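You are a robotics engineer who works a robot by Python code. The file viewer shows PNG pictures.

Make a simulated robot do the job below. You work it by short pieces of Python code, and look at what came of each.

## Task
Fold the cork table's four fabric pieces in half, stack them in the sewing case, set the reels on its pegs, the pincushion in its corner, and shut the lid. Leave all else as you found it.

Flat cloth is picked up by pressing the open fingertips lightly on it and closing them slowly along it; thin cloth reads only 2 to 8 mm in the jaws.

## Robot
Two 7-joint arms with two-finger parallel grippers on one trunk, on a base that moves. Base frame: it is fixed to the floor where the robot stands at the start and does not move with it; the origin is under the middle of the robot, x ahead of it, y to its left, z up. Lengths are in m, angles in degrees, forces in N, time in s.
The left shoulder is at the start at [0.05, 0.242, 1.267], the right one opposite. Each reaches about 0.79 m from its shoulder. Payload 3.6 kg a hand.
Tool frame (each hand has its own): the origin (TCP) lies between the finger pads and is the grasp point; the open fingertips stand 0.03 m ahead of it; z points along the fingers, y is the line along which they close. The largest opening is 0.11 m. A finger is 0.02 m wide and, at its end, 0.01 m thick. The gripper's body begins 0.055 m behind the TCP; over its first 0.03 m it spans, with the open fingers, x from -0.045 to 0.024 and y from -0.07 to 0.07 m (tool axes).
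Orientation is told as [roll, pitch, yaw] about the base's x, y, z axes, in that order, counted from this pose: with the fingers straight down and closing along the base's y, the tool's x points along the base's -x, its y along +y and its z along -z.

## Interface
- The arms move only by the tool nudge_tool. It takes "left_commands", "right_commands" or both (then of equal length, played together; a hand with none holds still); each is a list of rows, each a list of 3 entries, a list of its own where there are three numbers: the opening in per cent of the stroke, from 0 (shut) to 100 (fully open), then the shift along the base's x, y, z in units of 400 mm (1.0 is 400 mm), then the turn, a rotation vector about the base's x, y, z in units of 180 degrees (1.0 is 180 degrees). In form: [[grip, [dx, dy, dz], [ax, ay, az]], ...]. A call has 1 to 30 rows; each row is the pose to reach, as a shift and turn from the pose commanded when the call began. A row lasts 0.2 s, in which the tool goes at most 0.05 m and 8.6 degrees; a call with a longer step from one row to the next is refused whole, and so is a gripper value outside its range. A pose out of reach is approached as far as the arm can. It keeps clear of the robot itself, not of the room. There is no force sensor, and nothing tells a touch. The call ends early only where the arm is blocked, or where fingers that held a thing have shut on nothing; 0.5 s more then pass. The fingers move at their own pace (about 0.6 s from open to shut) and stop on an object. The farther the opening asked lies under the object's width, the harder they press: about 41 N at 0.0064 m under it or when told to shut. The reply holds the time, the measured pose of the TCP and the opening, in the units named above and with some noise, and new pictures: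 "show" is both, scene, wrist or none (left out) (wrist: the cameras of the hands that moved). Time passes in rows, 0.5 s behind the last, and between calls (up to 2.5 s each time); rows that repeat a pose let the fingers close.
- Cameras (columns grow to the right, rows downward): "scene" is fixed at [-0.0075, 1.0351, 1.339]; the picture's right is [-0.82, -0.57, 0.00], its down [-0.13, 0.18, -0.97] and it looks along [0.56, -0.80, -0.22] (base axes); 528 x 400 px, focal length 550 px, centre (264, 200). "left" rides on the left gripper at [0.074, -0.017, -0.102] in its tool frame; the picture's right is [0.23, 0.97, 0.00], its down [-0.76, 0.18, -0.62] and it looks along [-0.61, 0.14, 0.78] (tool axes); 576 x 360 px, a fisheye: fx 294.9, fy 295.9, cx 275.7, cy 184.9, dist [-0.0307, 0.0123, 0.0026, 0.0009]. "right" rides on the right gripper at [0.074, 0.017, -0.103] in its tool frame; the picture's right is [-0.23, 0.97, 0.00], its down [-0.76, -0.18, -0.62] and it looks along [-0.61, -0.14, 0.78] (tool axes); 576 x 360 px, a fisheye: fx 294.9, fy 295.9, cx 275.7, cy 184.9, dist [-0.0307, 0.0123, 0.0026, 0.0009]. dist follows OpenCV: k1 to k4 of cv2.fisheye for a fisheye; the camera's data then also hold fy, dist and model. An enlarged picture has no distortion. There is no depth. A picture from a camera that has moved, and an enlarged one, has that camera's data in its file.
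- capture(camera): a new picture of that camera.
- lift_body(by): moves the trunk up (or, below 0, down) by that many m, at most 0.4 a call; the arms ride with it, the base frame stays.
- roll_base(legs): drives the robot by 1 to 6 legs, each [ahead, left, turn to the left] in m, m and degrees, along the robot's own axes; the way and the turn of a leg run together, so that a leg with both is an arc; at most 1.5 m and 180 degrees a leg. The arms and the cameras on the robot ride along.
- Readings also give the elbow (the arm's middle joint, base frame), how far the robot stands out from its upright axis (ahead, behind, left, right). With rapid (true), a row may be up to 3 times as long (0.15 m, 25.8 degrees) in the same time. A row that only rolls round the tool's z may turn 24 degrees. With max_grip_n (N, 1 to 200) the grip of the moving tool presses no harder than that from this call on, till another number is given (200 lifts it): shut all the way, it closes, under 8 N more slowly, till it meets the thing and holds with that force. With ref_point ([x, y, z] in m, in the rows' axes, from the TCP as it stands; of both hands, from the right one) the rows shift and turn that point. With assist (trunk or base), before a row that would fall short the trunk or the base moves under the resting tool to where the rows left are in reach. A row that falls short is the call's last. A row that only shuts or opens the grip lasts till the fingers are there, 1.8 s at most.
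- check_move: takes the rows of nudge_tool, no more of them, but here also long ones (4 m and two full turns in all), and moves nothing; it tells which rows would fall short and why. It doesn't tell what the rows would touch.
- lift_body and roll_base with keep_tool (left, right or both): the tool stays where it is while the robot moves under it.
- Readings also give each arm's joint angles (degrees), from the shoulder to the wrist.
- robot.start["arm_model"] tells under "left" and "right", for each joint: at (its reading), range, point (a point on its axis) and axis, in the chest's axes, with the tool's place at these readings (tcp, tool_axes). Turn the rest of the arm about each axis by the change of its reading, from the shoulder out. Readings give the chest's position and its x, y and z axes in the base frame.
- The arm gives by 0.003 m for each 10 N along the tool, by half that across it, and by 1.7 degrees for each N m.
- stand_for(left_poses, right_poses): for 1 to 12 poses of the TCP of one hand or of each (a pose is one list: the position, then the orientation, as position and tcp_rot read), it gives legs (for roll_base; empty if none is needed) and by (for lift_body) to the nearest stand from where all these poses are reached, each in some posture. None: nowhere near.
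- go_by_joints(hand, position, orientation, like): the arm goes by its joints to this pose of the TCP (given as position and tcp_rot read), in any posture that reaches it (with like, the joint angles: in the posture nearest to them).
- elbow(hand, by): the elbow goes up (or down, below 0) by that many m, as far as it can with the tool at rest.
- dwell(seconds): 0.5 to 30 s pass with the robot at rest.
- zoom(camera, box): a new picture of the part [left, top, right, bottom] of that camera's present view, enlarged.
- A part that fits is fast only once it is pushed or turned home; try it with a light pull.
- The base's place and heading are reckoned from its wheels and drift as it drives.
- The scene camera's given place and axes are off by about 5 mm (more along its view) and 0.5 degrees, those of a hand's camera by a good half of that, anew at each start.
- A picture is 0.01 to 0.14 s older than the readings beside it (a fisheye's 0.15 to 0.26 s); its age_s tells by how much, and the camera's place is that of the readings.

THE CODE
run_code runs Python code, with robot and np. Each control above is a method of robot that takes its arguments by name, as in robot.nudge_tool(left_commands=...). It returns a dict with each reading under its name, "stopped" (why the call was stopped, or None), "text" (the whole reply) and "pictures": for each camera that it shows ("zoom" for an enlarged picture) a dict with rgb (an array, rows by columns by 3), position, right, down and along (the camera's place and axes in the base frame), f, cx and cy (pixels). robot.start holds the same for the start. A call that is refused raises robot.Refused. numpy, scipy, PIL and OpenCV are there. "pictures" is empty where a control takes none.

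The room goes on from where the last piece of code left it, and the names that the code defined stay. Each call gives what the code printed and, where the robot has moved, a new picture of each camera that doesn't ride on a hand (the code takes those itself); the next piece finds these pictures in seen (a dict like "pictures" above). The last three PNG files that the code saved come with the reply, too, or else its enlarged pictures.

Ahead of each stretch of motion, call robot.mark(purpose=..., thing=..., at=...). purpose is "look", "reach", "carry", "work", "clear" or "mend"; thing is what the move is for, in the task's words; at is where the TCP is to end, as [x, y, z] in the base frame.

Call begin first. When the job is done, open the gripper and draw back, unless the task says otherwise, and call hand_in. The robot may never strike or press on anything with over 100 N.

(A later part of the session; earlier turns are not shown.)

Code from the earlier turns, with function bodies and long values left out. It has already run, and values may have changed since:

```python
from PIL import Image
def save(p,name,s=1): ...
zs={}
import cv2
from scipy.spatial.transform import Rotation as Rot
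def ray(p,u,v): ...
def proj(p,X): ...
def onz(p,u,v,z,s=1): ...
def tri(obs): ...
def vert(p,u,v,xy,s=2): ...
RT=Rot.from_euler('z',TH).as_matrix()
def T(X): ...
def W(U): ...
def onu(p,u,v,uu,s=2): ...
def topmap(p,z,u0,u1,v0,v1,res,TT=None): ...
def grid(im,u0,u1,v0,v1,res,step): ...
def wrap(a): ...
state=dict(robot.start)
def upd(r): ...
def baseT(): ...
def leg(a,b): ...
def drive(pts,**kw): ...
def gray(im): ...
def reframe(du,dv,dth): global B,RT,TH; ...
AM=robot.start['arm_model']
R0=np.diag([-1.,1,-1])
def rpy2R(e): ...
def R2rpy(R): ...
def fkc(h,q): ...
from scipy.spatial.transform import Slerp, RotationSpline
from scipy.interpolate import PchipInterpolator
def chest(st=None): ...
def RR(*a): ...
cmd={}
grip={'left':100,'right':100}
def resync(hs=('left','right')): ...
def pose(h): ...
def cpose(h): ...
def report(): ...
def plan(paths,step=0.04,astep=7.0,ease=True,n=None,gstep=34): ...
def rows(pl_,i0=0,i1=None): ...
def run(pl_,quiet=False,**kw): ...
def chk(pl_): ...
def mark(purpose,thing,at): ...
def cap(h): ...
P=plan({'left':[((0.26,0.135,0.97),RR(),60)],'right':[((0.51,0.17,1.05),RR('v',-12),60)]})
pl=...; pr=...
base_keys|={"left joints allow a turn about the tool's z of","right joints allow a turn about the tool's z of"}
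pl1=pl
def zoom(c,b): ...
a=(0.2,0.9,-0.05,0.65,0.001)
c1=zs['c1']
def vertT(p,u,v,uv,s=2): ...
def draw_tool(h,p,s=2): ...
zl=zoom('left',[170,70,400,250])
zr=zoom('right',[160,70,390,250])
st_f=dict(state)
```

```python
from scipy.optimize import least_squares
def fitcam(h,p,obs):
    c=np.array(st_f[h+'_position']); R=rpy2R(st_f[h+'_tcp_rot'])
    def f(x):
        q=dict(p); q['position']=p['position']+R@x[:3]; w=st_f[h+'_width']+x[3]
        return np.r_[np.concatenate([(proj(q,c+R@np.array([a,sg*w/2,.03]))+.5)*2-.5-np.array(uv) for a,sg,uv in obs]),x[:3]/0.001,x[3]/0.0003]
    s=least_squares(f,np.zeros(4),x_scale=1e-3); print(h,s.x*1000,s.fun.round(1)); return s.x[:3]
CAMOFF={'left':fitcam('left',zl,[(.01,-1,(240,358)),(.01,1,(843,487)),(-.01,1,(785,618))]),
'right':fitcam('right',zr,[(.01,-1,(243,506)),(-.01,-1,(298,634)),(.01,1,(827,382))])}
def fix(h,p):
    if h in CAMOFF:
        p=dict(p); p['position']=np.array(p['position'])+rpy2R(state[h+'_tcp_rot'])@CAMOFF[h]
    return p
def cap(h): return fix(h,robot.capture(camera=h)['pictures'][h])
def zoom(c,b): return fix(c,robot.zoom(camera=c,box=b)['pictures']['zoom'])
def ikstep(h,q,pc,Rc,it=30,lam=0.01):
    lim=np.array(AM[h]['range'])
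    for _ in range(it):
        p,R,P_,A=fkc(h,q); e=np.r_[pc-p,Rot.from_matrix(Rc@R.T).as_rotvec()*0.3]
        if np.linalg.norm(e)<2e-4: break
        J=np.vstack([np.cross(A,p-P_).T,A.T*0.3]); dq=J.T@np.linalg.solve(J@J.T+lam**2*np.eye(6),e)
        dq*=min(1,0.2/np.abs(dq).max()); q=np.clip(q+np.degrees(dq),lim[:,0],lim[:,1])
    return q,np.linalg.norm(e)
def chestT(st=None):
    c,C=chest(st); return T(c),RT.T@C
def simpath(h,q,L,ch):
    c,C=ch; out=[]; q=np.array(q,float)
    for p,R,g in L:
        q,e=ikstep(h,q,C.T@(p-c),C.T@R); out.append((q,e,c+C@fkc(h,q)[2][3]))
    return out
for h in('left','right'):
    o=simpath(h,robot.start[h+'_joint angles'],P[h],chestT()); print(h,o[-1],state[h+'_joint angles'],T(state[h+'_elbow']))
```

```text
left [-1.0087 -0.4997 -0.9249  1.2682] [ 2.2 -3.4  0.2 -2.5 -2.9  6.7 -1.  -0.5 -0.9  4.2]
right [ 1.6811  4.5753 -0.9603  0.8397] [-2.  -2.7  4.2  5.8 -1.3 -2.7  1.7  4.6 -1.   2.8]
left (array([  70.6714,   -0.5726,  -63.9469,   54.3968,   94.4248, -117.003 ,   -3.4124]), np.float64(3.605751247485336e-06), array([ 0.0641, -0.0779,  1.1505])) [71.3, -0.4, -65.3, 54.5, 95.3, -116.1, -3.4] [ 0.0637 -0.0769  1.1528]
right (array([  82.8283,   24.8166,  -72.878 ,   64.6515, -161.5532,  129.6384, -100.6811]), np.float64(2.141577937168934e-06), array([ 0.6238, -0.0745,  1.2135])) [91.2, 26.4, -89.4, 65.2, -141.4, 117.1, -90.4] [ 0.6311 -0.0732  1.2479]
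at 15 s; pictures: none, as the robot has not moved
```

```python
def chest_model(base,lift):
    pit=np.radians(4.85-66*lift); Rz=Rot.from_euler('z',base[2],degrees=True).as_matrix()
    return np.array([base[0],base[1],0])+Rz@np.array([0.365*np.sin(pit),0,1.2686+lift]), Rz@Rot.from_euler('y',pit).as_matrix()
def swivel_range(h,q,p,R,ch,n=60):
    c,C=ch; pc=C.T@(np.array(p)-c); Rc=C.T@R; lim=np.array(AM[h]['range'])
    q,e=ikstep(h,np.array(q,float),pc,Rc,it=100)
    if e>1e-3: return None
    out=[]
    for sg in(-1,1):
        qq=q.copy(); last=None; L=[]
        for i in range(n):
            pp,RRr,P_,A=fkc(h,qq); J=np.vstack([np.cross(A,pp-P_).T,A.T*0.3]); nv=np.linalg.svd(J)[2][-1]
            if last is None: nv*=sg*np.sign(nv[2])
            elif nv@last<0: nv=-nv
            last=nv; q2=qq+nv*6
            if (q2<lim[:,0]+3).any() or (q2>lim[:,1]-3).any(): break
            qq,e=ikstep(h,q2,pc,Rc,it=5); L.append((qq,c+C@fkc(h,qq)[2][3]))
        out=L[::-1]+[(q,c+C@fkc(h,q)[2][3])] if sg<0 else out+L
    return out
qr=state['right_joint angles']; ql=state['left_joint angles']
for base,lift in [((0.33,-0.33,75),-0.1),((0.33,-0.33,80),-0.2),((0.30,-0.35,75),-0.3)]:
    ch=chest_model(base,lift); print(base,lift)
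    for nm,tip in [('start',(0.385,0.96)),('end',(0.262,0.825))]:
        for h,u,q,lean in [('left',0.597,ql,-25),('right',0.801,qr,-25)]:
            R=RR('v',lean,'u',25); p=np.array([u,tip[0],tip[1]])-0.03*R[:,2]
            o=swivel_range(h,q,p,R,ch)
            if o is None: print(nm,h,'none'); continue
            if h=='left': print(nm,h,'ok',o[0][0][3].round()); continue
            for qq,e in o[::max(1,len(o)//6)]+[o[-1]]: print(nm,h,qq.round(),e.round(3))
```

```text
(0.33, -0.33, 75) -0.1
start left none
start right none
end left ok 61.0
end right [ 110.   21. -143.   71. -121.   51.  -44.] [ 0.756 -0.042  1.188]
end right [ 108.   24. -136.   71. -127.   56.  -47.] [ 0.769 -0.049  1.175]
end right [ 104.   27. -129.   71. -133.   61.  -51.] [ 0.779 -0.056  1.161]
end right [ 101.   29. -121.   71. -139.   66.  -55.] [ 0.787 -0.063  1.145]
end right [  97.   31. -113.   71. -144.   70.  -59.] [ 0.792 -0.07   1.129]
end right [  92.   32. -106.   71. -149.   74.  -63.] [ 0.796 -0.076  1.113]
end right [  88.   33.  -98.   71. -155.   78.  -68.] [ 0.797 -0.082  1.096]
end right [  83.   33.  -90.   71. -160.   81.  -72.] [ 0.797 -0.088  1.08 ]
end right [  81.   33.  -86.   71. -163.   83.  -74.] [ 0.796 -0.09   1.071]
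(0.33, -0.33, 80) -0.2
start left none
start right [ 136.   19. -141.   54.  -96.   71.  -85.] [0.724 0.015 1.183]
start right [ 132.   23. -130.   54. -108.   77.  -86.] [0.737 0.014 1.167]
start right [ 128.   25. -119.   54. -120.   83.  -88.] [0.748 0.014 1.15 ]
start right [ 123.   27. -107.   54. -131.   89.  -91.] [0.755 0.015 1.132]
start right [ 119.   28.  -96.   54. -142.   95.  -95.] [0.759 0.017 1.113]
start right [ 114.   28.  -85.   54. -153.  101. -100.] [0.76  0.02  1.094]
start right [ 110.   27.  -77.   54. -160.  104. -103.] [0.758 0.022 1.081]
end left ok 73.0
end right [ 136.   39. -143.   97. -129.   66.  -46.] [ 0.812 -0.043  1.161]
end right [ 132.   43. -136.   97. -134.   72.  -50.] [ 0.824 -0.049  1.143]
end right [ 128.   45. -129.   97. -139.   77.  -54.] [ 0.834 -0.054  1.125]
end right [ 123.   48. -121.   97. -143.   82.  -58.] [ 0.841 -0.059  1.106]
end right [ 118.   50. -114.   97. -147.   86.  -62.] [ 0.846 -0.063  1.088]
end right [ 112.   51. -106.   97. -152.   90.  -66.] [ 0.85  -0.066  1.071]
end right [ 107.   52.  -98.   97. -156.   94.  -70.] [ 0.852 -0.069  1.053]
end right [ 101.   52.  -90.   97. -160.   98.  -74.] [ 0.852 -0.072  1.036]
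end right [  98.   52.  -87.   97. -162.  100.  -76.] [ 0.852 -0.073  1.027]
(0.3, -0.35, 75) -0.3
start left none
start right [ 144.    8. -141.   32.  -86.   83. -108.] [0.676 0.017 1.095]
start right [ 142.   10. -130.   32.  -99.   87. -108.] [0.684 0.017 1.088]
start right [ 140.   12. -118.   32. -112.   91. -109.] [0.691 0.018 1.079]
start right [ 137.   13. -107.   32. -124.   96. -111.] [0.696 0.02  1.07 ]
start right [ 134.   14.  -95.   32. -137.  100. -113.] [0.699 0.023 1.06 ]
start right [ 131.   14.  -84.   32. -149.  104. -116.] [0.699 0.026 1.049]
start right [ 129.   14.  -76.   32. -158.  106. -118.] [0.699 0.029 1.042]
end left ok 80.0
end right [ 154.   34. -142.   95. -115.   69.  -61.] [ 0.791 -0.078  1.114]
end right [ 149.   39. -132.   95. -124.   78.  -65.] [ 0.81  -0.081  1.087]
end right [ 142.   43. -121.   95. -132.   86.  -70.] [ 0.824 -0.082  1.06 ]
end right [ 135.   46. -110.   95. -140.   94.  -75.] [ 0.833 -0.082  1.033]
end right [ 127.   47.  -99.   95. -147.  101.  -81.] [ 0.838 -0.081  1.006]
end right [ 119.   47.  -88.   95. -155.  108.  -87.] [ 0.84  -0.079  0.98 ]
end right [ 114.   47.  -81.   95. -160.  112.  -91.] [ 0.839 -0.077  0.963]
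at 15 s; pictures: none, as the robot has not moved
```

```python
rng=np.random.default_rng(0)
def allsol(h,p,R,ch,n=60,margin=3):
    c,C=ch; lim=np.array(AM[h]['range']); out=[]
    for _ in range(n):
        q0=rng.uniform(lim[:,0],lim[:,1]); q0[0]=rng.uniform(20,150); q0[1]=rng.uniform(-10,60); q0[3]=rng.uniform(30,110)
        q,e=ikstep(h,q0,C.T@(np.array(p)-c),C.T@R,it=50)
        if e<1e-3 and (q>lim[:,0]+margin).all() and (q<lim[:,1]-margin).all(): out.append((q,c+C@fkc(h,q)[2][3]))
    return out
for base,lift in [((0.38,-0.30,82),-0.1)]:
    ch=chest_model(base,lift); print(base,lift)
    for nm,tip,ang in [('start',(0.801,0.385,0.96),(-20,25)),('end',(0.801,0.262,0.825),(-20,25)),('pickblue',(0.505,0.145,0.79),(0,0))]:
        R=RR('v',ang[0],'u',ang[1]); p=np.array(tip)-0.03*R[:,2]
        o=[a for a in allsol('right',p,R,ch,80) if a[0][5]<0]; o.sort(key=lambda a:a[0][2])
        for qq,e in o[::max(1,len(o)//9)]: print(nm,qq.round(),e.round(3))
```

```text
(0.38, -0.3, 82) -0.1
start [ 96.  30. -83.  60.  83. -92. 146.] [0.803 0.019 1.143]
start [  85.   27.  -59.   60.   71. -103.  143.] [0.79  0.019 1.099]
start [  81.   24.  -48.   60.   64. -107.  141.] [0.778 0.021 1.08 ]
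start [  81.   24.  -47.   60.   63. -107.  140.] [0.777 0.021 1.079]
start [  80.   24.  -47.   60.   63. -107.  140.] [0.776 0.021 1.078]
start [  76.   19.  -34.   60.   54. -111.  136.] [0.757 0.024 1.058]
start [  75.   17.  -30.   60.   51. -112.  134.] [0.749 0.025 1.052]
start [  71.    5.   -5.   60.   27. -113.  121.] [0.695 0.034 1.032]
start [  71.    1.    2.   60.   19. -111.  116.] [0.677 0.037 1.031]
start [  71.   -0.    4.   60.   17. -111.  114.] [0.672 0.038 1.032]
start [  71.   -3.    9.   60.   12. -110.  111.] [0.662 0.039 1.033]
start [  72.   -8.   18.   60.    1. -106.  105.] [0.64  0.043 1.038]
start [  73.   -9.   21.   60.   -1. -105.  103.] [0.634 0.045 1.041]
start [  74.  -12.   27.   60.   -9. -102.   99.] [0.621 0.047 1.047]
start [ 77. -16.  36.  60. -18. -97.  93.] [0.604 0.05  1.058]
start [ 80. -19.  45.  60. -28. -92.  88.] [0.59  0.053 1.072]
end [ 74.  48. -80.  93.  67. -90. 165.] [ 0.873 -0.069  1.066]
end [ 61.  45. -60.  93.  63. -98. 159.] [ 0.86  -0.082  1.023]
end [  47.   35.  -36.   93.   54. -108.  150.] [ 0.821 -0.094  0.964]
end [  44.   31.  -29.   93.   51. -110.  146.] [ 0.803 -0.097  0.947]
end [  40.   22.  -18.   93.   43. -113.  137.] [ 0.764 -0.098  0.921]
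end [  37.   12.   -6.   93.   32. -113.  125.] [ 0.714 -0.093  0.902]
end [  37.    8.   -2.   93.   28. -112.  121.] [ 0.695 -0.09   0.899]
end [  38.   -5.   12.   93.   13. -107.  105.] [ 0.633 -0.076  0.9  ]
end [  38.   -6.   12.   93.   12. -107.  104.] [ 0.63  -0.075  0.901]
end [  39.   -7.   14.   93.   10. -106.  102.] [ 0.623 -0.073  0.902]
end [ 42. -16.  24.  93.  -1. -99.  90.] [ 0.581 -0.057  0.918]
pickblue [  74.   22.  -84.   98.   99. -108. -168.] [0.76  0.008 1.028]
pickblue [  72.   22.  -82.   98.   98. -110. -168.] [0.758 0.005 1.021]
pickblue [  70.   22.  -79.   98.   98. -113. -168.] [0.756 0.001 1.013]
pickblue [  65.   21.  -73.   98.   97. -120. -167.] [ 0.749 -0.01   0.992]
pickblue [  58.   18.  -64.   98.   96. -129. -166.] [ 0.734 -0.025  0.964]
at 15 s; pictures: none, as the robot has not moved
```

```python
FLIP=Rot.from_euler('z',180,degrees=True).as_matrix()
def RL(lean=0,pitch=0,yaw=0): return RR('v',-lean,'u',pitch,'z',yaw)
def RRt(lean=0,pitch=0,yaw=0): return RR('v',-lean,'u',pitch,'z',yaw)@FLIP
def tip(p,R): return np.array(p,float)-0.03*R[:,2]
def interp(a,b,n=8):
    S=Slerp([0,1],Rot.from_matrix([a[1],b[1]])); return [(a[0]+(b[0]-a[0])*t,S(t).as_matrix(),0) for t in np.linspace(0,1,n+1)[1:]]
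def simseq(h,q,seq,verbose=True):
    "seq: list of (name,pos,R,base,lift)"
    q=np.array(q,float); prev=seq[0]
    for s in seq:
        worst=0; um=-1
        for t,(p,R,g) in zip(np.linspace(0,1,9)[1:],interp((prev[1],prev[2]),(s[1],s[2]))):
            ch=chest_model(np.array(prev[3])*(1-t)+np.array(s[3])*t,prev[4]*(1-t)+s[4]*t)
            q,e,el=simpath(h,q,[(p,R,0)],ch)[0]; worst=max(worst,e); um=max(um,el[0])
        if verbose: print(h,s[0],'err %.3f'%worst,q.round(),'elbow',el.round(3),'max u %.3f'%um)
        prev=s
    return q
b0=baseT()
o=[a for a in allsol('right',(0.505,0.15,1.02),RRt(),chestT(),120) if a[0][5]<0]; o.sort(key=lambda a:a[0][2])
for qq,e in o[::max(1,len(o)//9)]: print(qq.round(),e.round(3))
for b1 in [(0.37,-0.27,80),(0.34,-0.27,75)]:
  print(b1)
  for h,F,u0,u1,q in [('left',RL,0.30,0.597,state['left_joint angles']),('right',RRt,0.505,0.801,[65,10,-40,65,70,-135,0])]:
    Rp=F(28,28)
    simseq(h,q,[('hover',np.array([u0,0.15,1.0]),F(),b0,0),('pick',np.array([u0,0.15,0.82]),F(),b0,-0.1),('lift',tip((u0+0.1,0.17,0.99),Rp),Rp,b0,-0.1),
      ('drive',tip((u0+0.26,0.26,0.99),Rp),Rp,b1,-0.1),('start',tip((u1,0.385,0.96),Rp),Rp,b1,-0.1),('end',tip((u1,0.262,0.825),Rp),Rp,b1,-0.1),('out',tip((u1-0.05,0.21,0.93),Rp),Rp,b1,-0.1)])
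```

```text
[ 108.   28. -126.   73.  134.  -78.  -31.] [ 0.643 -0.081  1.316]
[ 102.   31. -114.   73.  127.  -87.  -26.] [ 0.656 -0.084  1.289]
[  96.   33. -103.   73.  123.  -94.  -22.] [ 0.663 -0.087  1.264]
[  83.   33.  -81.   73.  115. -109.  -16.] [ 0.664 -0.092  1.216]
[  81.   33.  -77.   73.  114. -112.  -15.] [ 0.663 -0.093  1.208]
[  80.   32.  -74.   73.  113. -114.  -14.] [ 0.661 -0.094  1.201]
[  76.   31.  -67.   73.  111. -119.  -12.] [ 0.657 -0.095  1.186]
[  75.   31.  -66.   73.  111. -121.  -12.] [ 0.655 -0.096  1.182]
[  59.   18.  -31.   73.  103. -152.   -2.] [ 0.601 -0.105  1.112]
(0.37, -0.27, 80)
left hover err 0.000 [  77.   -9.  -64.   41.   95. -115.   -7.] elbow [ 0.115 -0.073  1.186] max u 0.115
left pick err 0.000 [  73.   -4.  -67.   53.   88. -110.   -3.] elbow [ 0.09  -0.048  1.026] max u 0.110
left lift err 0.000 [ 77.   1. -58.  86.  75. -95.   0.] elbow [ 0.055 -0.034  1.048] max u 0.077
left drive err 0.000 [  75.    5.  -61.   99.   73. -105.   21.] elbow [0.195 0.145 1.039] max u 0.195
left start err 0.000 [ 81.  -6. -57.  57.  66. -80. -12.] elbow [0.255 0.142 1.072] max u 0.255
left end err 0.000 [ 61.   0. -69.  81.  48. -78.   7.] elbow [0.215 0.097 0.969] max u 0.247
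left out err 0.000 [  63.    7.  -63.  109.   64. -108.   25.] elbow [0.181 0.113 0.98 ] max u 0.209
right hover err 0.000 [  57.   17.  -30.   72.   96. -148.   -7.] elbow [ 0.599 -0.109  1.101] max u 0.599
right pick err 0.000 [  50.   18.  -28.   80.   84. -138.  -14.] elbow [ 0.606 -0.114  0.947] max u 0.606
right lift err 0.000 [  69.   39.  -48.  108.  101. -164.   26.] elbow [ 0.702 -0.095  1.045] max u 0.702
right drive err 0.000 [  63.   34.  -39.  110.   91. -160.    9.] elbow [ 0.818 -0.026  1.015] max u 0.818
right start err 0.000 [  74.   23.  -45.   71.   55. -115.  -32.] elbow [0.775 0.027 1.049] max u 0.804
right end err 0.000 [  48.   39.  -47.   99.   50. -110.  -18.] elbow [ 0.83  -0.086  0.972] max u 0.830
right out err 0.000 [  48.   34.  -36.  121.   83. -160.   11.] elbow [ 0.814 -0.074  0.964] max u 0.831
(0.34, -0.27, 75)
left hover err 0.000 [  77.   -9.  -64.   41.   95. -115.   -7.] elbow [ 0.115 -0.073  1.186] max u 0.115
left pick err 0.000 [  73.   -4.  -67.   53.   88. -110.   -3.] elbow [ 0.09  -0.048  1.026] max u 0.110
left lift err 0.000 [ 77.   1. -58.  86.  75. -95.   0.] elbow [ 0.055 -0.034  1.048] max u 0.077
left drive err 0.000 [  75.    7.  -61.   99.   73. -107.   25.] elbow [0.194 0.161 1.04 ] max u 0.194
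left start err 0.000 [ 81.  -3. -57.  59.  65. -81.  -8.] elbow [0.246 0.156 1.071] max u 0.246
left end err 0.000 [ 61.   2. -68.  81.  47. -79.  11.] elbow [0.211 0.113 0.971] max u 0.239
left out err 0.000 [  63.    8.  -62.  108.   63. -110.   29.] elbow [0.181 0.129 0.981] max u 0.205
right hover err 0.000 [  57.   17.  -30.   72.   96. -148.   -7.] elbow [ 0.599 -0.109  1.101] max u 0.599
right pick err 0.000 [  50.   18.  -28.   80.   84. -138.  -14.] elbow [ 0.606 -0.114  0.947] max u 0.606
right lift err 0.000 [  69.   39.  -48.  108.  101. -164.   26.] elbow [ 0.702 -0.095  1.045] max u 0.702
right drive err 0.000 [  65.   28.  -39.  103.   78. -148.   -8.] elbow [ 0.787 -0.046  1.014] max u 0.787
right start err 0.000 [  79.   18.  -49.   60.   52. -105.  -40.] elbow [0.744 0.015 1.068] max u 0.783
right end err 0.000 [  53.   35.  -50.   92.   48. -104.  -26.] elbow [ 0.802 -0.099  0.978] max u 0.802
right out err 0.000 [  53.   34.  -41.  115.   74. -145.   -3.] elbow [ 0.799 -0.095  0.978] max u 0.806
at 15 s; pictures: none, as the robot has not moved
```

```python
def sim_elbow(h,q,by,ch):
    c,C=ch; p,R,P_,A=fkc(h,q); o=swivel_range(h,q,c+C@p,C@R,ch); z0=(c+C@P_[3])[2]
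    i=min(range(len(o)),key=lambda i:np.linalg.norm(o[i][0]-q)); 
    d=1 if (i+1<len(o) and (o[i+1][1][2]-o[i][1][2])*by>0) else -1
    while 0<=i+d<len(o) and (o[i+d][1][2]-o[i][1][2])*by>0 and abs(o[i][1][2]-z0)<abs(by): i+=d
    return o[i]
b1=(0.35,-0.27,76)
F=RRt; Rp=F(20,30); q=[62,20,-38,73,104,-146,-4]
q=simseq('right',q,[('hover',np.array([.5,0.15,1.02]),F(),b0,0),('pick',np.array([.5,0.15,0.82]),F(),b0,-0.1),('up',np.array([.5,0.15,0.93]),F(0,10),b0,-0.1),('lift',tip((.6,0.25,0.99),Rp),Rp,b0,-0.1)])
q,e=sim_elbow('right',q,-0.1,chest_model(b0,-0.1)); print(q.round(),e)
q=simseq('right',q,[('lift',tip((.6,0.25,0.99),Rp),Rp,b0,-0.1),('drive',tip((.76,0.34,0.99),Rp),Rp,b1,-0.1),('start',tip((.79,0.385,0.95),Rp),Rp,b1,-0.1),('end',tip((.79,0.262,0.825),Rp),Rp,b1,-0.1),('out',tip((.74,0.25,0.93),Rp),Rp,b1,-0.1)])
Z=zoom('scene',[205,90,365,210]); save(Z,'z.png',2); print(Z['f'], (np.array(state['right_position'])-Z['position'])@Z['along'])
```

```text
right hover err 0.000 [  62.   20.  -38.   73.  104. -146.   -3.] elbow [ 0.615 -0.101  1.123] max u 0.615
right pick err 0.000 [  52.   21.  -34.   80.   87. -133.  -13.] elbow [ 0.618 -0.109  0.957] max u 0.618
right up err 0.000 [  60.   28.  -36.   97.  103. -145.    6.] elbow [ 0.653 -0.095  0.993] max u 0.653
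right lift err 0.000 [  68.   28.  -35.   89.   70. -135.  -13.] elbow [ 0.655 -0.072  1.031] max u 0.655
[  60.    0.    0.   89.   29. -134.  -46.] [ 0.5235 -0.071   0.9782]
right lift err 0.000 [  60.    0.    0.   89.   29. -134.  -46.] elbow [ 0.523 -0.071  0.978] max u 0.523
right drive err 0.000 [  62.   -1.   -6.   85.   34. -128.  -53.] elbow [0.659 0.013 0.987] max u 0.659
right start err 0.000 [  66.    5.  -12.   67.   31. -108.  -58.] elbow [0.691 0.019 1.01 ] max u 0.691
right end err 0.000 [  35.   12.  -10.   97.   31. -106.  -57.] elbow [ 0.7   -0.109  0.896] max u 0.700
right out err 0.000 [  41.   -2.   -5.  109.   35. -136.  -51.] elbow [ 0.636 -0.061  0.909] max u 0.694
1813.3 1.7479958800000002
at 15 s; pictures: z.png
```

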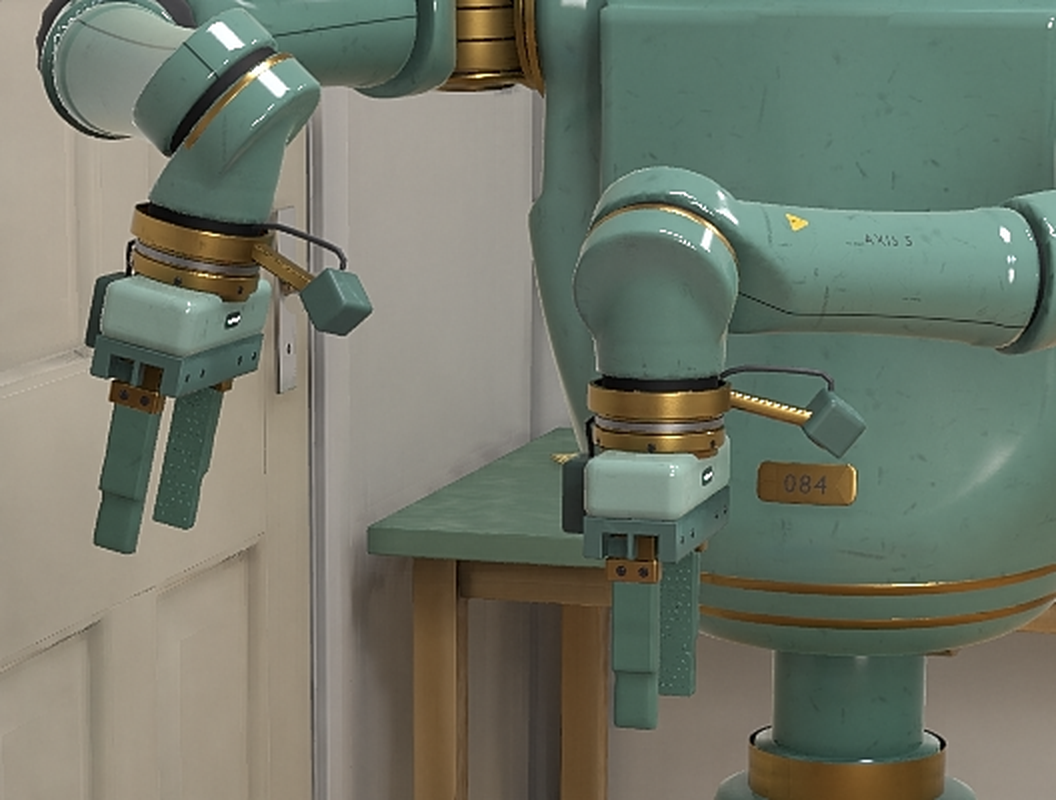

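```python
def gbj(h,p,R,like):
    r=upd(robot.go_by_joints(hand=h,position=W(p).tolist(),orientation=R2rpy(RT@R).tolist(),like=[float(x) for x in like])); cmd[h]=(W(p),RT@R)
    print('stopped',r['stopped'],{k:v for k,v in r.items() if k not in base_keys}); report(); return r
q0=np.array(state['right_joint angles']); q1=np.array([62,20,-38,73,104,-146,-4.]); c,C=chestT()
for t in np.linspace(0,1,9):
    p,R,P_,A=fkc('right',q0+(q1-q0)*t); print(c+C@p,c+C@P_[3])
mark('reach','blue fabric piece',(0.50,0.15,1.02))
r=gbj('right',(0.50,0.15,1.02),RRt(),q1)
pr=cap('right'); save(pr,'r.png',2)
```

```text
[0.5119 0.1694 1.0497] [ 0.6307 -0.0728  1.2482]
[0.3938 0.1919 1.0579] [ 0.6268 -0.0727  1.2327]
[0.3028 0.2197 1.1349] [ 0.6233 -0.0737  1.2171]
[0.2974 0.268  1.2303] [ 0.62   -0.0756  1.2015]
[0.3679 0.3226 1.263 ] [ 0.6171 -0.0785  1.1858]
[0.4482 0.3432 1.2057] [ 0.6144 -0.0825  1.1701]
[0.4861 0.3037 1.1097] [ 0.6121 -0.0876  1.1544]
[0.4885 0.2228 1.0433] [ 0.61   -0.0937  1.1389]
[0.4911 0.1494 1.0225] [ 0.6082 -0.1008  1.1235]
stopped None {}
left p [0.2617 0.1355 0.9702] rpy [ 0.  -0.1  0.1] err [1.7 0.5 0.2] w 0.067 elbow [ 0.064 -0.077  1.153] q [71.3, -0.4, -65.2, 54.5, 95.3, -116.1, -3.2]
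right p [0.5    0.1498 1.0203] rpy [ -0.2  -0.2 179.8] err [ 0.  -0.2  0.3] w 0.067 elbow [ 0.62  -0.102  1.129] q [63.0, 22.5, -40.8, 73.1, 104.7, -142.3, -4.0]
at 21 s; pictures: scene, r.png
```

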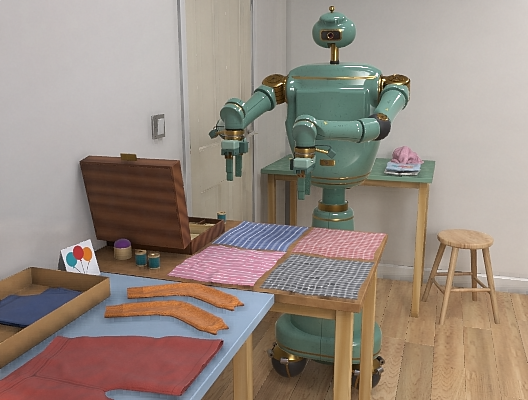

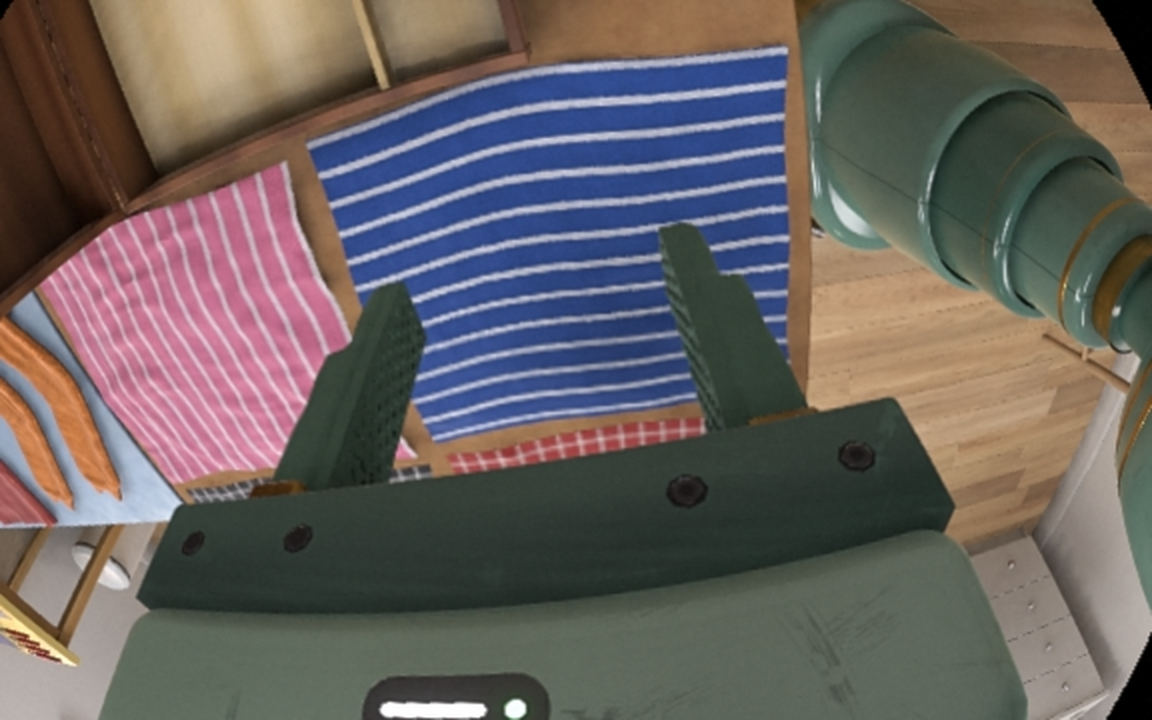

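```python
print('before',[T(onz(pr,u,v,0.791,2)) for u,v in [(788,46),(306,144),(434,441)]], T(onz(pr,527,57,0.834,2)))
def lift(by,**kw):
    r=upd(robot.lift_body(by=by,**kw)); 
    if 'keep_tool' not in kw: resync()
    print('stopped',r['stopped'],{k:v for k,v in r.items() if k not in base_keys}); report(); c,C=chestT(); print('chest',c,'pitch',np.degrees(np.arcsin(-C[2,0])),'base',baseT(),state['trunk travel left (down, up)']); return r
mark('reach','blue fabric piece',(0.50,0.15,0.92))
lift(-0.1)
pl=cap('left'); pr=cap('right'); save(pl,'l.png',2); save(pr,'r.png',2)
```

```text
before [array([0.5147, 0.004 , 0.791 ]), array([0.5215, 0.2946, 0.791 ]), array([0.2662, 0.3003, 0.791 ])] [0.5378 0.149  0.834 ]
stopped None {}
left p [0.2619 0.1352 0.8717] rpy [ 0.  -0.1  0.1] err [0. 0. 0.] w 0.067 elbow [ 0.044 -0.054  1.036] q [72.6, 3.2, -64.5, 66.0, 97.6, -121.8, 5.8]
right p [0.4997 0.1502 0.9212] rpy [  0.2   0.1 179.8] err [0. 0. 0.] w 0.067 elbow [ 0.673 -0.078  1.078] q [78.2, 34.6, -66.0, 82.1, 113.4, -122.4, -4.7]
chest [ 0.2782 -0.3579  1.1689] pitch 9.433339200296713 base [ 0.2816 -0.4149 90.2   ] [-0.282, 0.481]
at 23 s; pictures: scene, l.png, r.png
```

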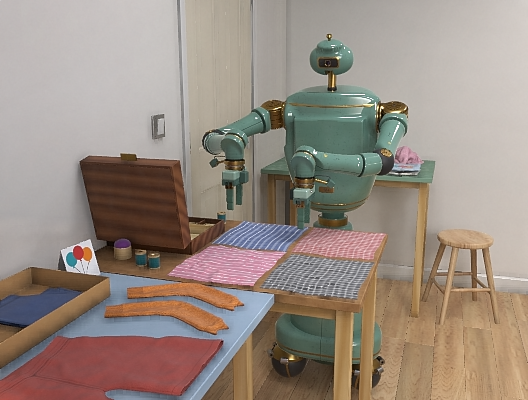

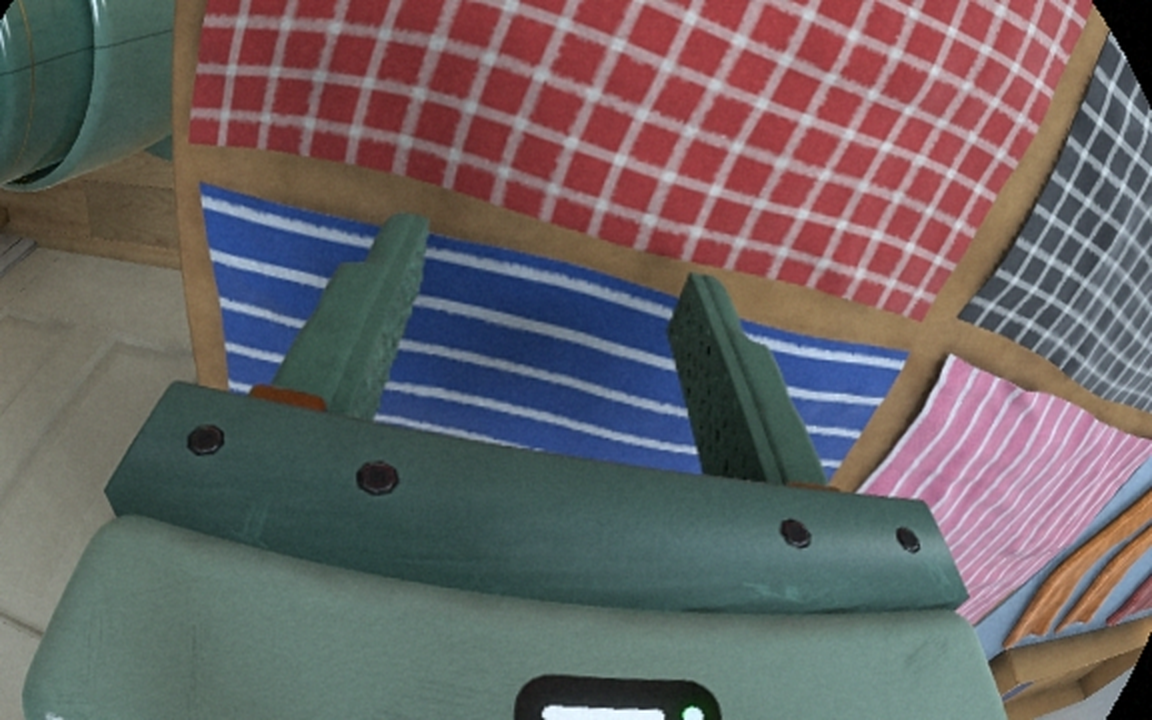

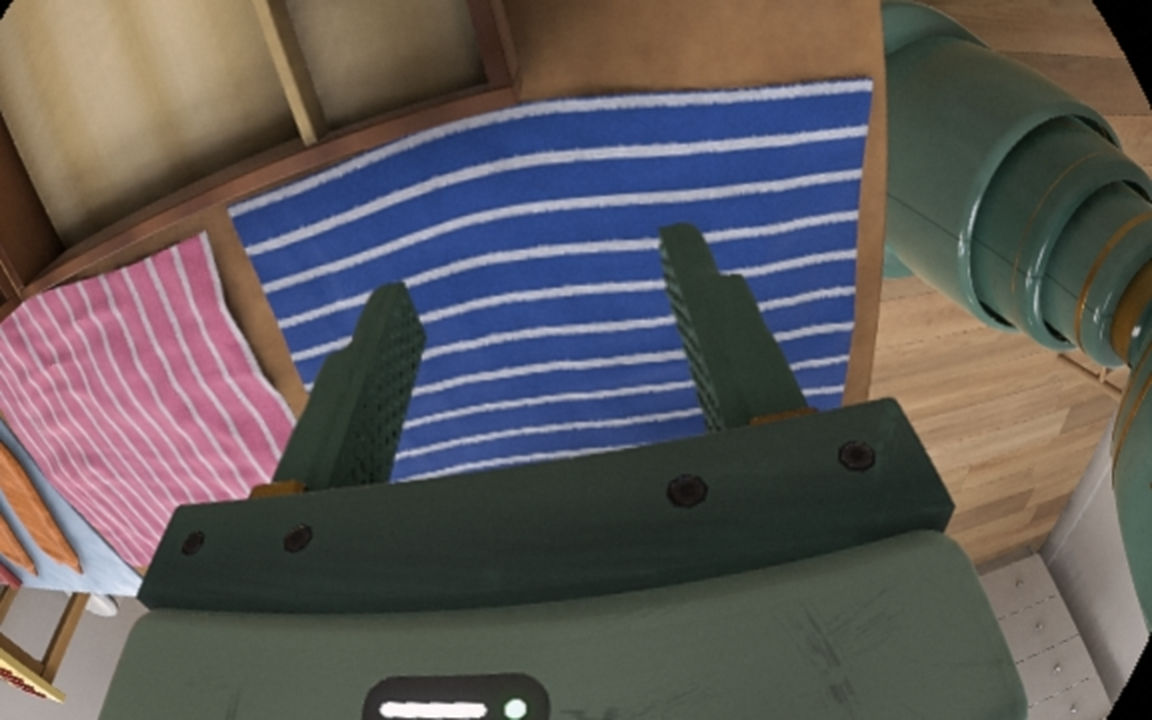

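```python
pl1f=dict(pl1); pl1f['position']=pl1['position']+RT@RL()@CAMOFF['left']
for a,b in [((304,110),(200,181)),((827,241),(908,351)),((301,81),(190,144)),((836,215),(923,321))]:
    X,e=tri([(pl1f,*a,2),(pl,*b,2)]); print(T(X),e)
print('L',[T(onz(pl,u,v,0.791,2)) for u,v in [(200,181),(908,351),(560,262)]])
print('R',[T(onz(pr,u,v,0.791,2)) for u,v in [(872,79),(228,209),(560,98)]], T(onz(pr,520,101,0.834,2)))
```

```text
[0.2689 0.0139 0.8054] [0.0006, 0.0006]
[0.2777 0.2912 0.8029] [0.0005, 0.0005]
[0.2532 0.0134 0.8108] [0.0003, 0.0003]
[0.2618 0.2888 0.8037] [0.0008, 0.0008]
L [array([0.2751, 0.0047, 0.791 ]), array([0.2843, 0.3031, 0.791 ]), array([0.2838, 0.1424, 0.791 ])]
R [array([0.5162, 0.0012, 0.791 ]), array([0.5232, 0.296 , 0.791 ]), array([0.526 , 0.1359, 0.791 ])] [0.537  0.1473 0.834 ]
at 23 s; pictures: none, as the robot has not moved
```

```python
print('L',[T(onz(pl,u,v,0.803,2)) for u,v in [(200,181),(908,351),(560,262)]])
print('R',[T(onz(pr,u,v,0.802,2)) for u,v in [(872,79),(228,209),(560,98)]])
gl=np.array([0.301,0.152]); gr=np.array([0.501,0.1476])
mark('reach','blue fabric piece',(*gr,0.83))
P=plan({'left':[((*gl,0.853),RL(),48),((*gl,0.838),RL(),48)],'right':[((*gr,0.86),RRt(),48),((*gr,0.838),RRt(),48)]},step=0.03)
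if chk(P): run(P)
za=zoom('left',[170,70,400,250]); zb=zoom('right',[160,70,390,250]); zc=zoom('scene',[200,190,330,270])
Image.fromarray(np.hstack([za['rgb'],zb['rgb']])).save('za.png'); save(zc,'zc.png',2)
```

```text
L [array([0.2694, 0.0121, 0.803 ]), array([0.278 , 0.2909, 0.803 ]), array([0.2776, 0.1407, 0.803 ])]
R [array([0.5189, 0.0072, 0.802 ]), array([0.5256, 0.2882, 0.802 ]), array([0.5283, 0.1356, 0.802 ])]
5 rows: every row is in reach
left p [0.3007 0.1522 0.8368] rpy [0.1 0.  0.1] err [-0.3  0.2 -1.2] w 0.0541 elbow [ 0.102 -0.059  1.041] q [73.1, -7.6, -64.9, 46.8, 87.6, -110.5, -6.2]
right p [0.5012 0.1473 0.8367] rpy [  -0.2   -0.1 -179.7] err [ 0.2 -0.3 -1.3] w 0.0541 elbow [ 0.665 -0.093  1.033] q [68.3, 32.8, -64.6, 78.3, 99.3, -111.1, -14.5]
at 24 s; pictures: scene, za.png, zc.png
```

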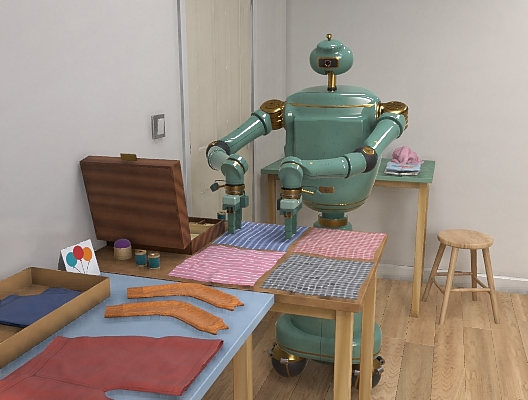

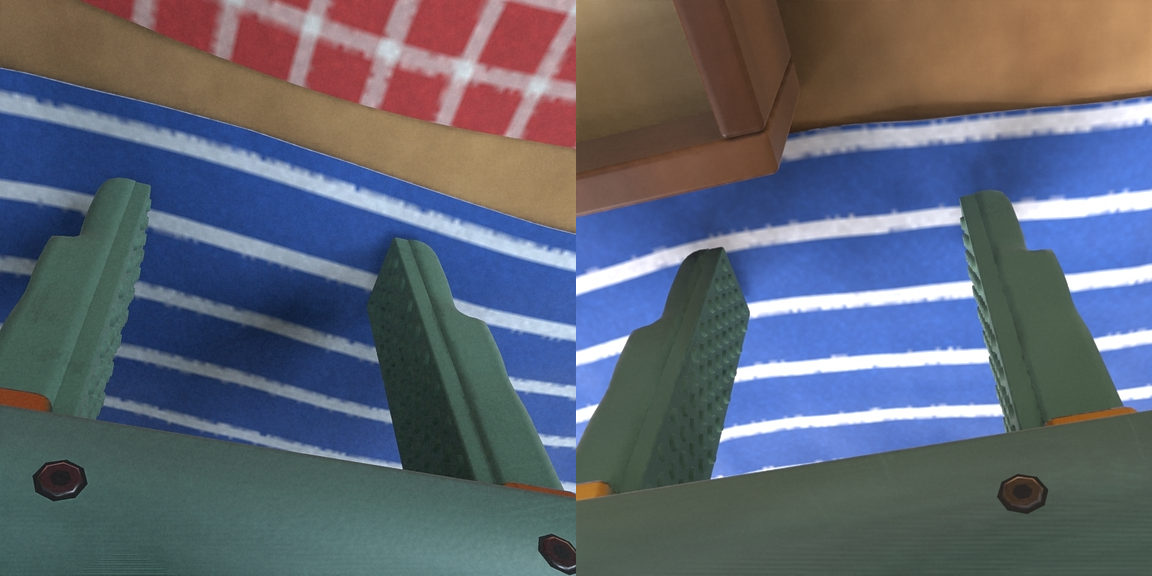

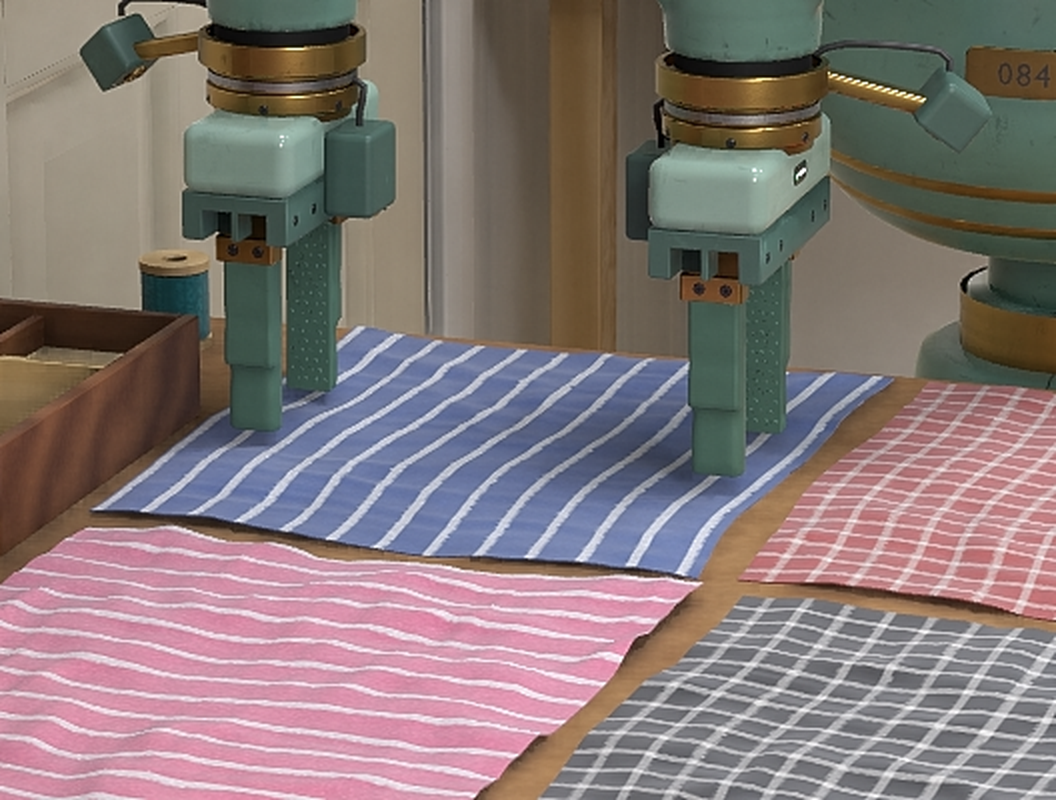

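```python
def onerow(t,n=1):
    return {h:[(np.array(p,float),R,g)]*n for h,(p,R,g) in t.items()}
z={'left':0.838,'right':0.838}; done=set()
for i in range(5):
    for h in z:
        if h not in done: z[h]-=0.004
    run(onerow({'left':((*gl,z['left']),RL(),48),'right':((*gr,z['right']),RRt(),48)}),quiet=True)
    for h in z:
        e=(pose(h)[0]-cpose(h)[0])*1000; print(h,round(z[h],4),e.round(1),R2rpy(pose(h)[1]).round(1))
        if e[2]>1.2: done.add(h)
    if len(done)==2: break
za=zoom('left',[170,70,400,250]); zb=zoom('right',[160,70,390,250]); zc=zoom('scene',[200,190,330,270])
Image.fromarray(np.hstack([za['rgb'],zb['rgb']])).save('za.png'); save(zc,'zc.png',2)
```

```text
left 0.834 [-1.1 -0.2 -1. ] [0.2 0.1 0.1]
right 0.834 [ 0.3  0.  -1.5] [  -0.2   -0.1 -179.8]
left 0.83 [-0.9 -0.5  1.1] [0.1 0.  0.2]
right 0.83 [-0.3 -0.6  1.7] [  -0.2   -0.1 -179.7]
left 0.826 [-0.6  0.1  4.9] [ 0.1  0.1 -0.1]
right 0.83 [-0.3 -0.7  1.7] [  -0.2   -0.1 -179.7]
at 27 s; pictures: scene, za.png, zc.png
```

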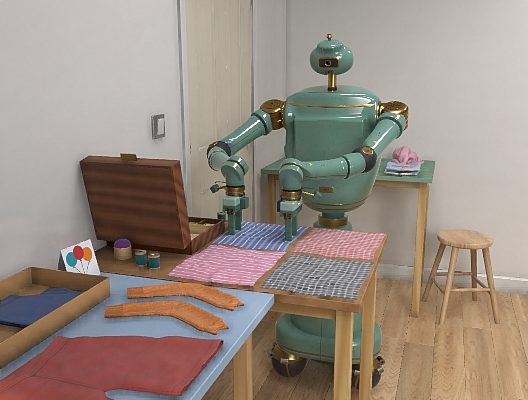

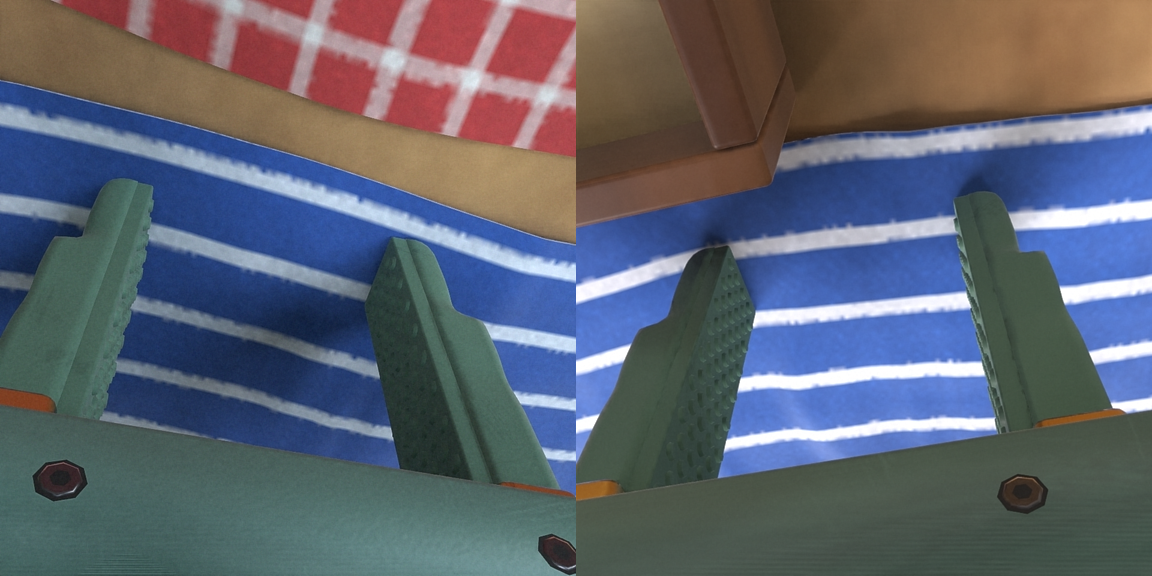

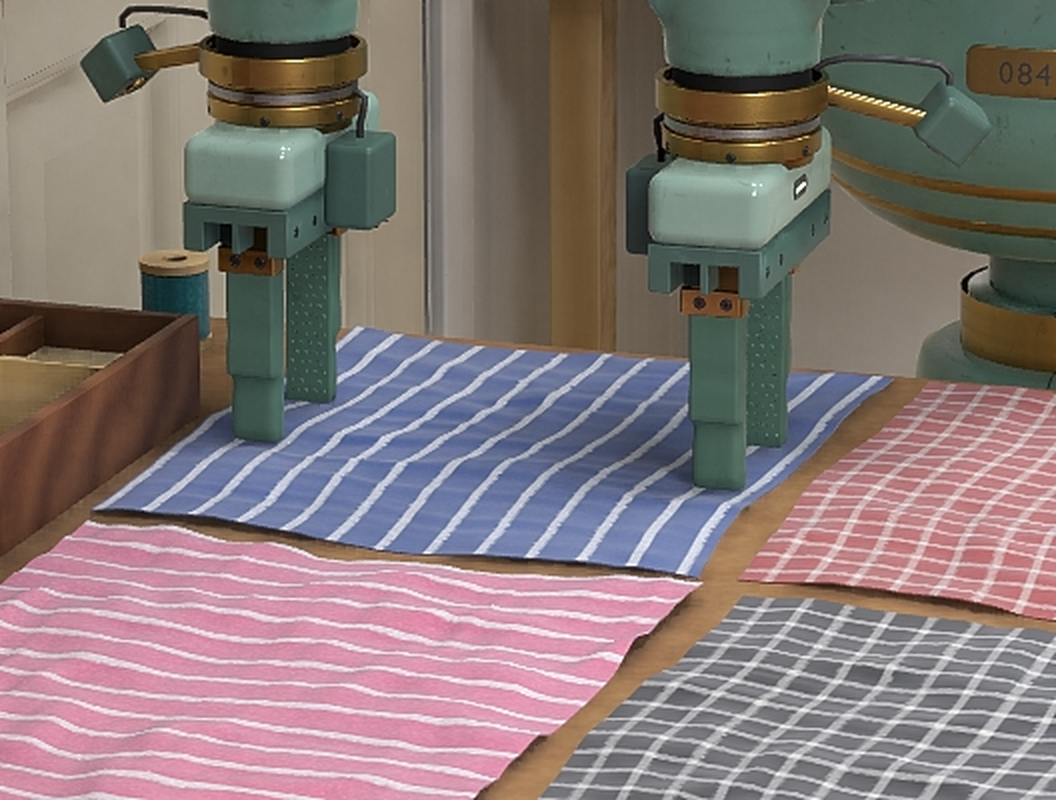

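```python
def pinch(t,gs=(42,36,30,24,18,12,0,0,0),**kw):
    return run({h:[(np.array(p,float),R,g) for g in gs] for h,(p,R) in t.items()},**kw)
mark('work','blue fabric piece',(*gr,0.83))
pinch({'left':((*gl,0.829),RL()),'right':((*gr,0.8295),RRt())})
pl=cap('left'); pr=cap('right'); zc=zoom('scene',[200,190,330,270])
Image.fromarray(np.hstack([pl['rgb'],pr['rgb']])).resize((1728,540),Image.LANCZOS).save('za.png'); save(zc,'zc.png',2)
```

```text
left p [0.3006 0.1508 0.831 ] rpy [ 0.1 -0.1  0.2] err [-0.4 -1.2  2. ] w 0.0019 elbow [ 0.105 -0.061  1.039] q [72.7, -8.0, -64.9, 45.6, 86.7, -109.3, -7.3]
right p [0.5003 0.1467 0.8317] rpy [  -0.3   -0.5 -179.7] err [-0.7 -0.9  2.2] w 0.0032 elbow [ 0.664 -0.093  1.031] q [67.7, 32.5, -64.3, 77.5, 98.5, -110.0, -15.6]
at 34 s; pictures: scene, za.png, zc.png
```

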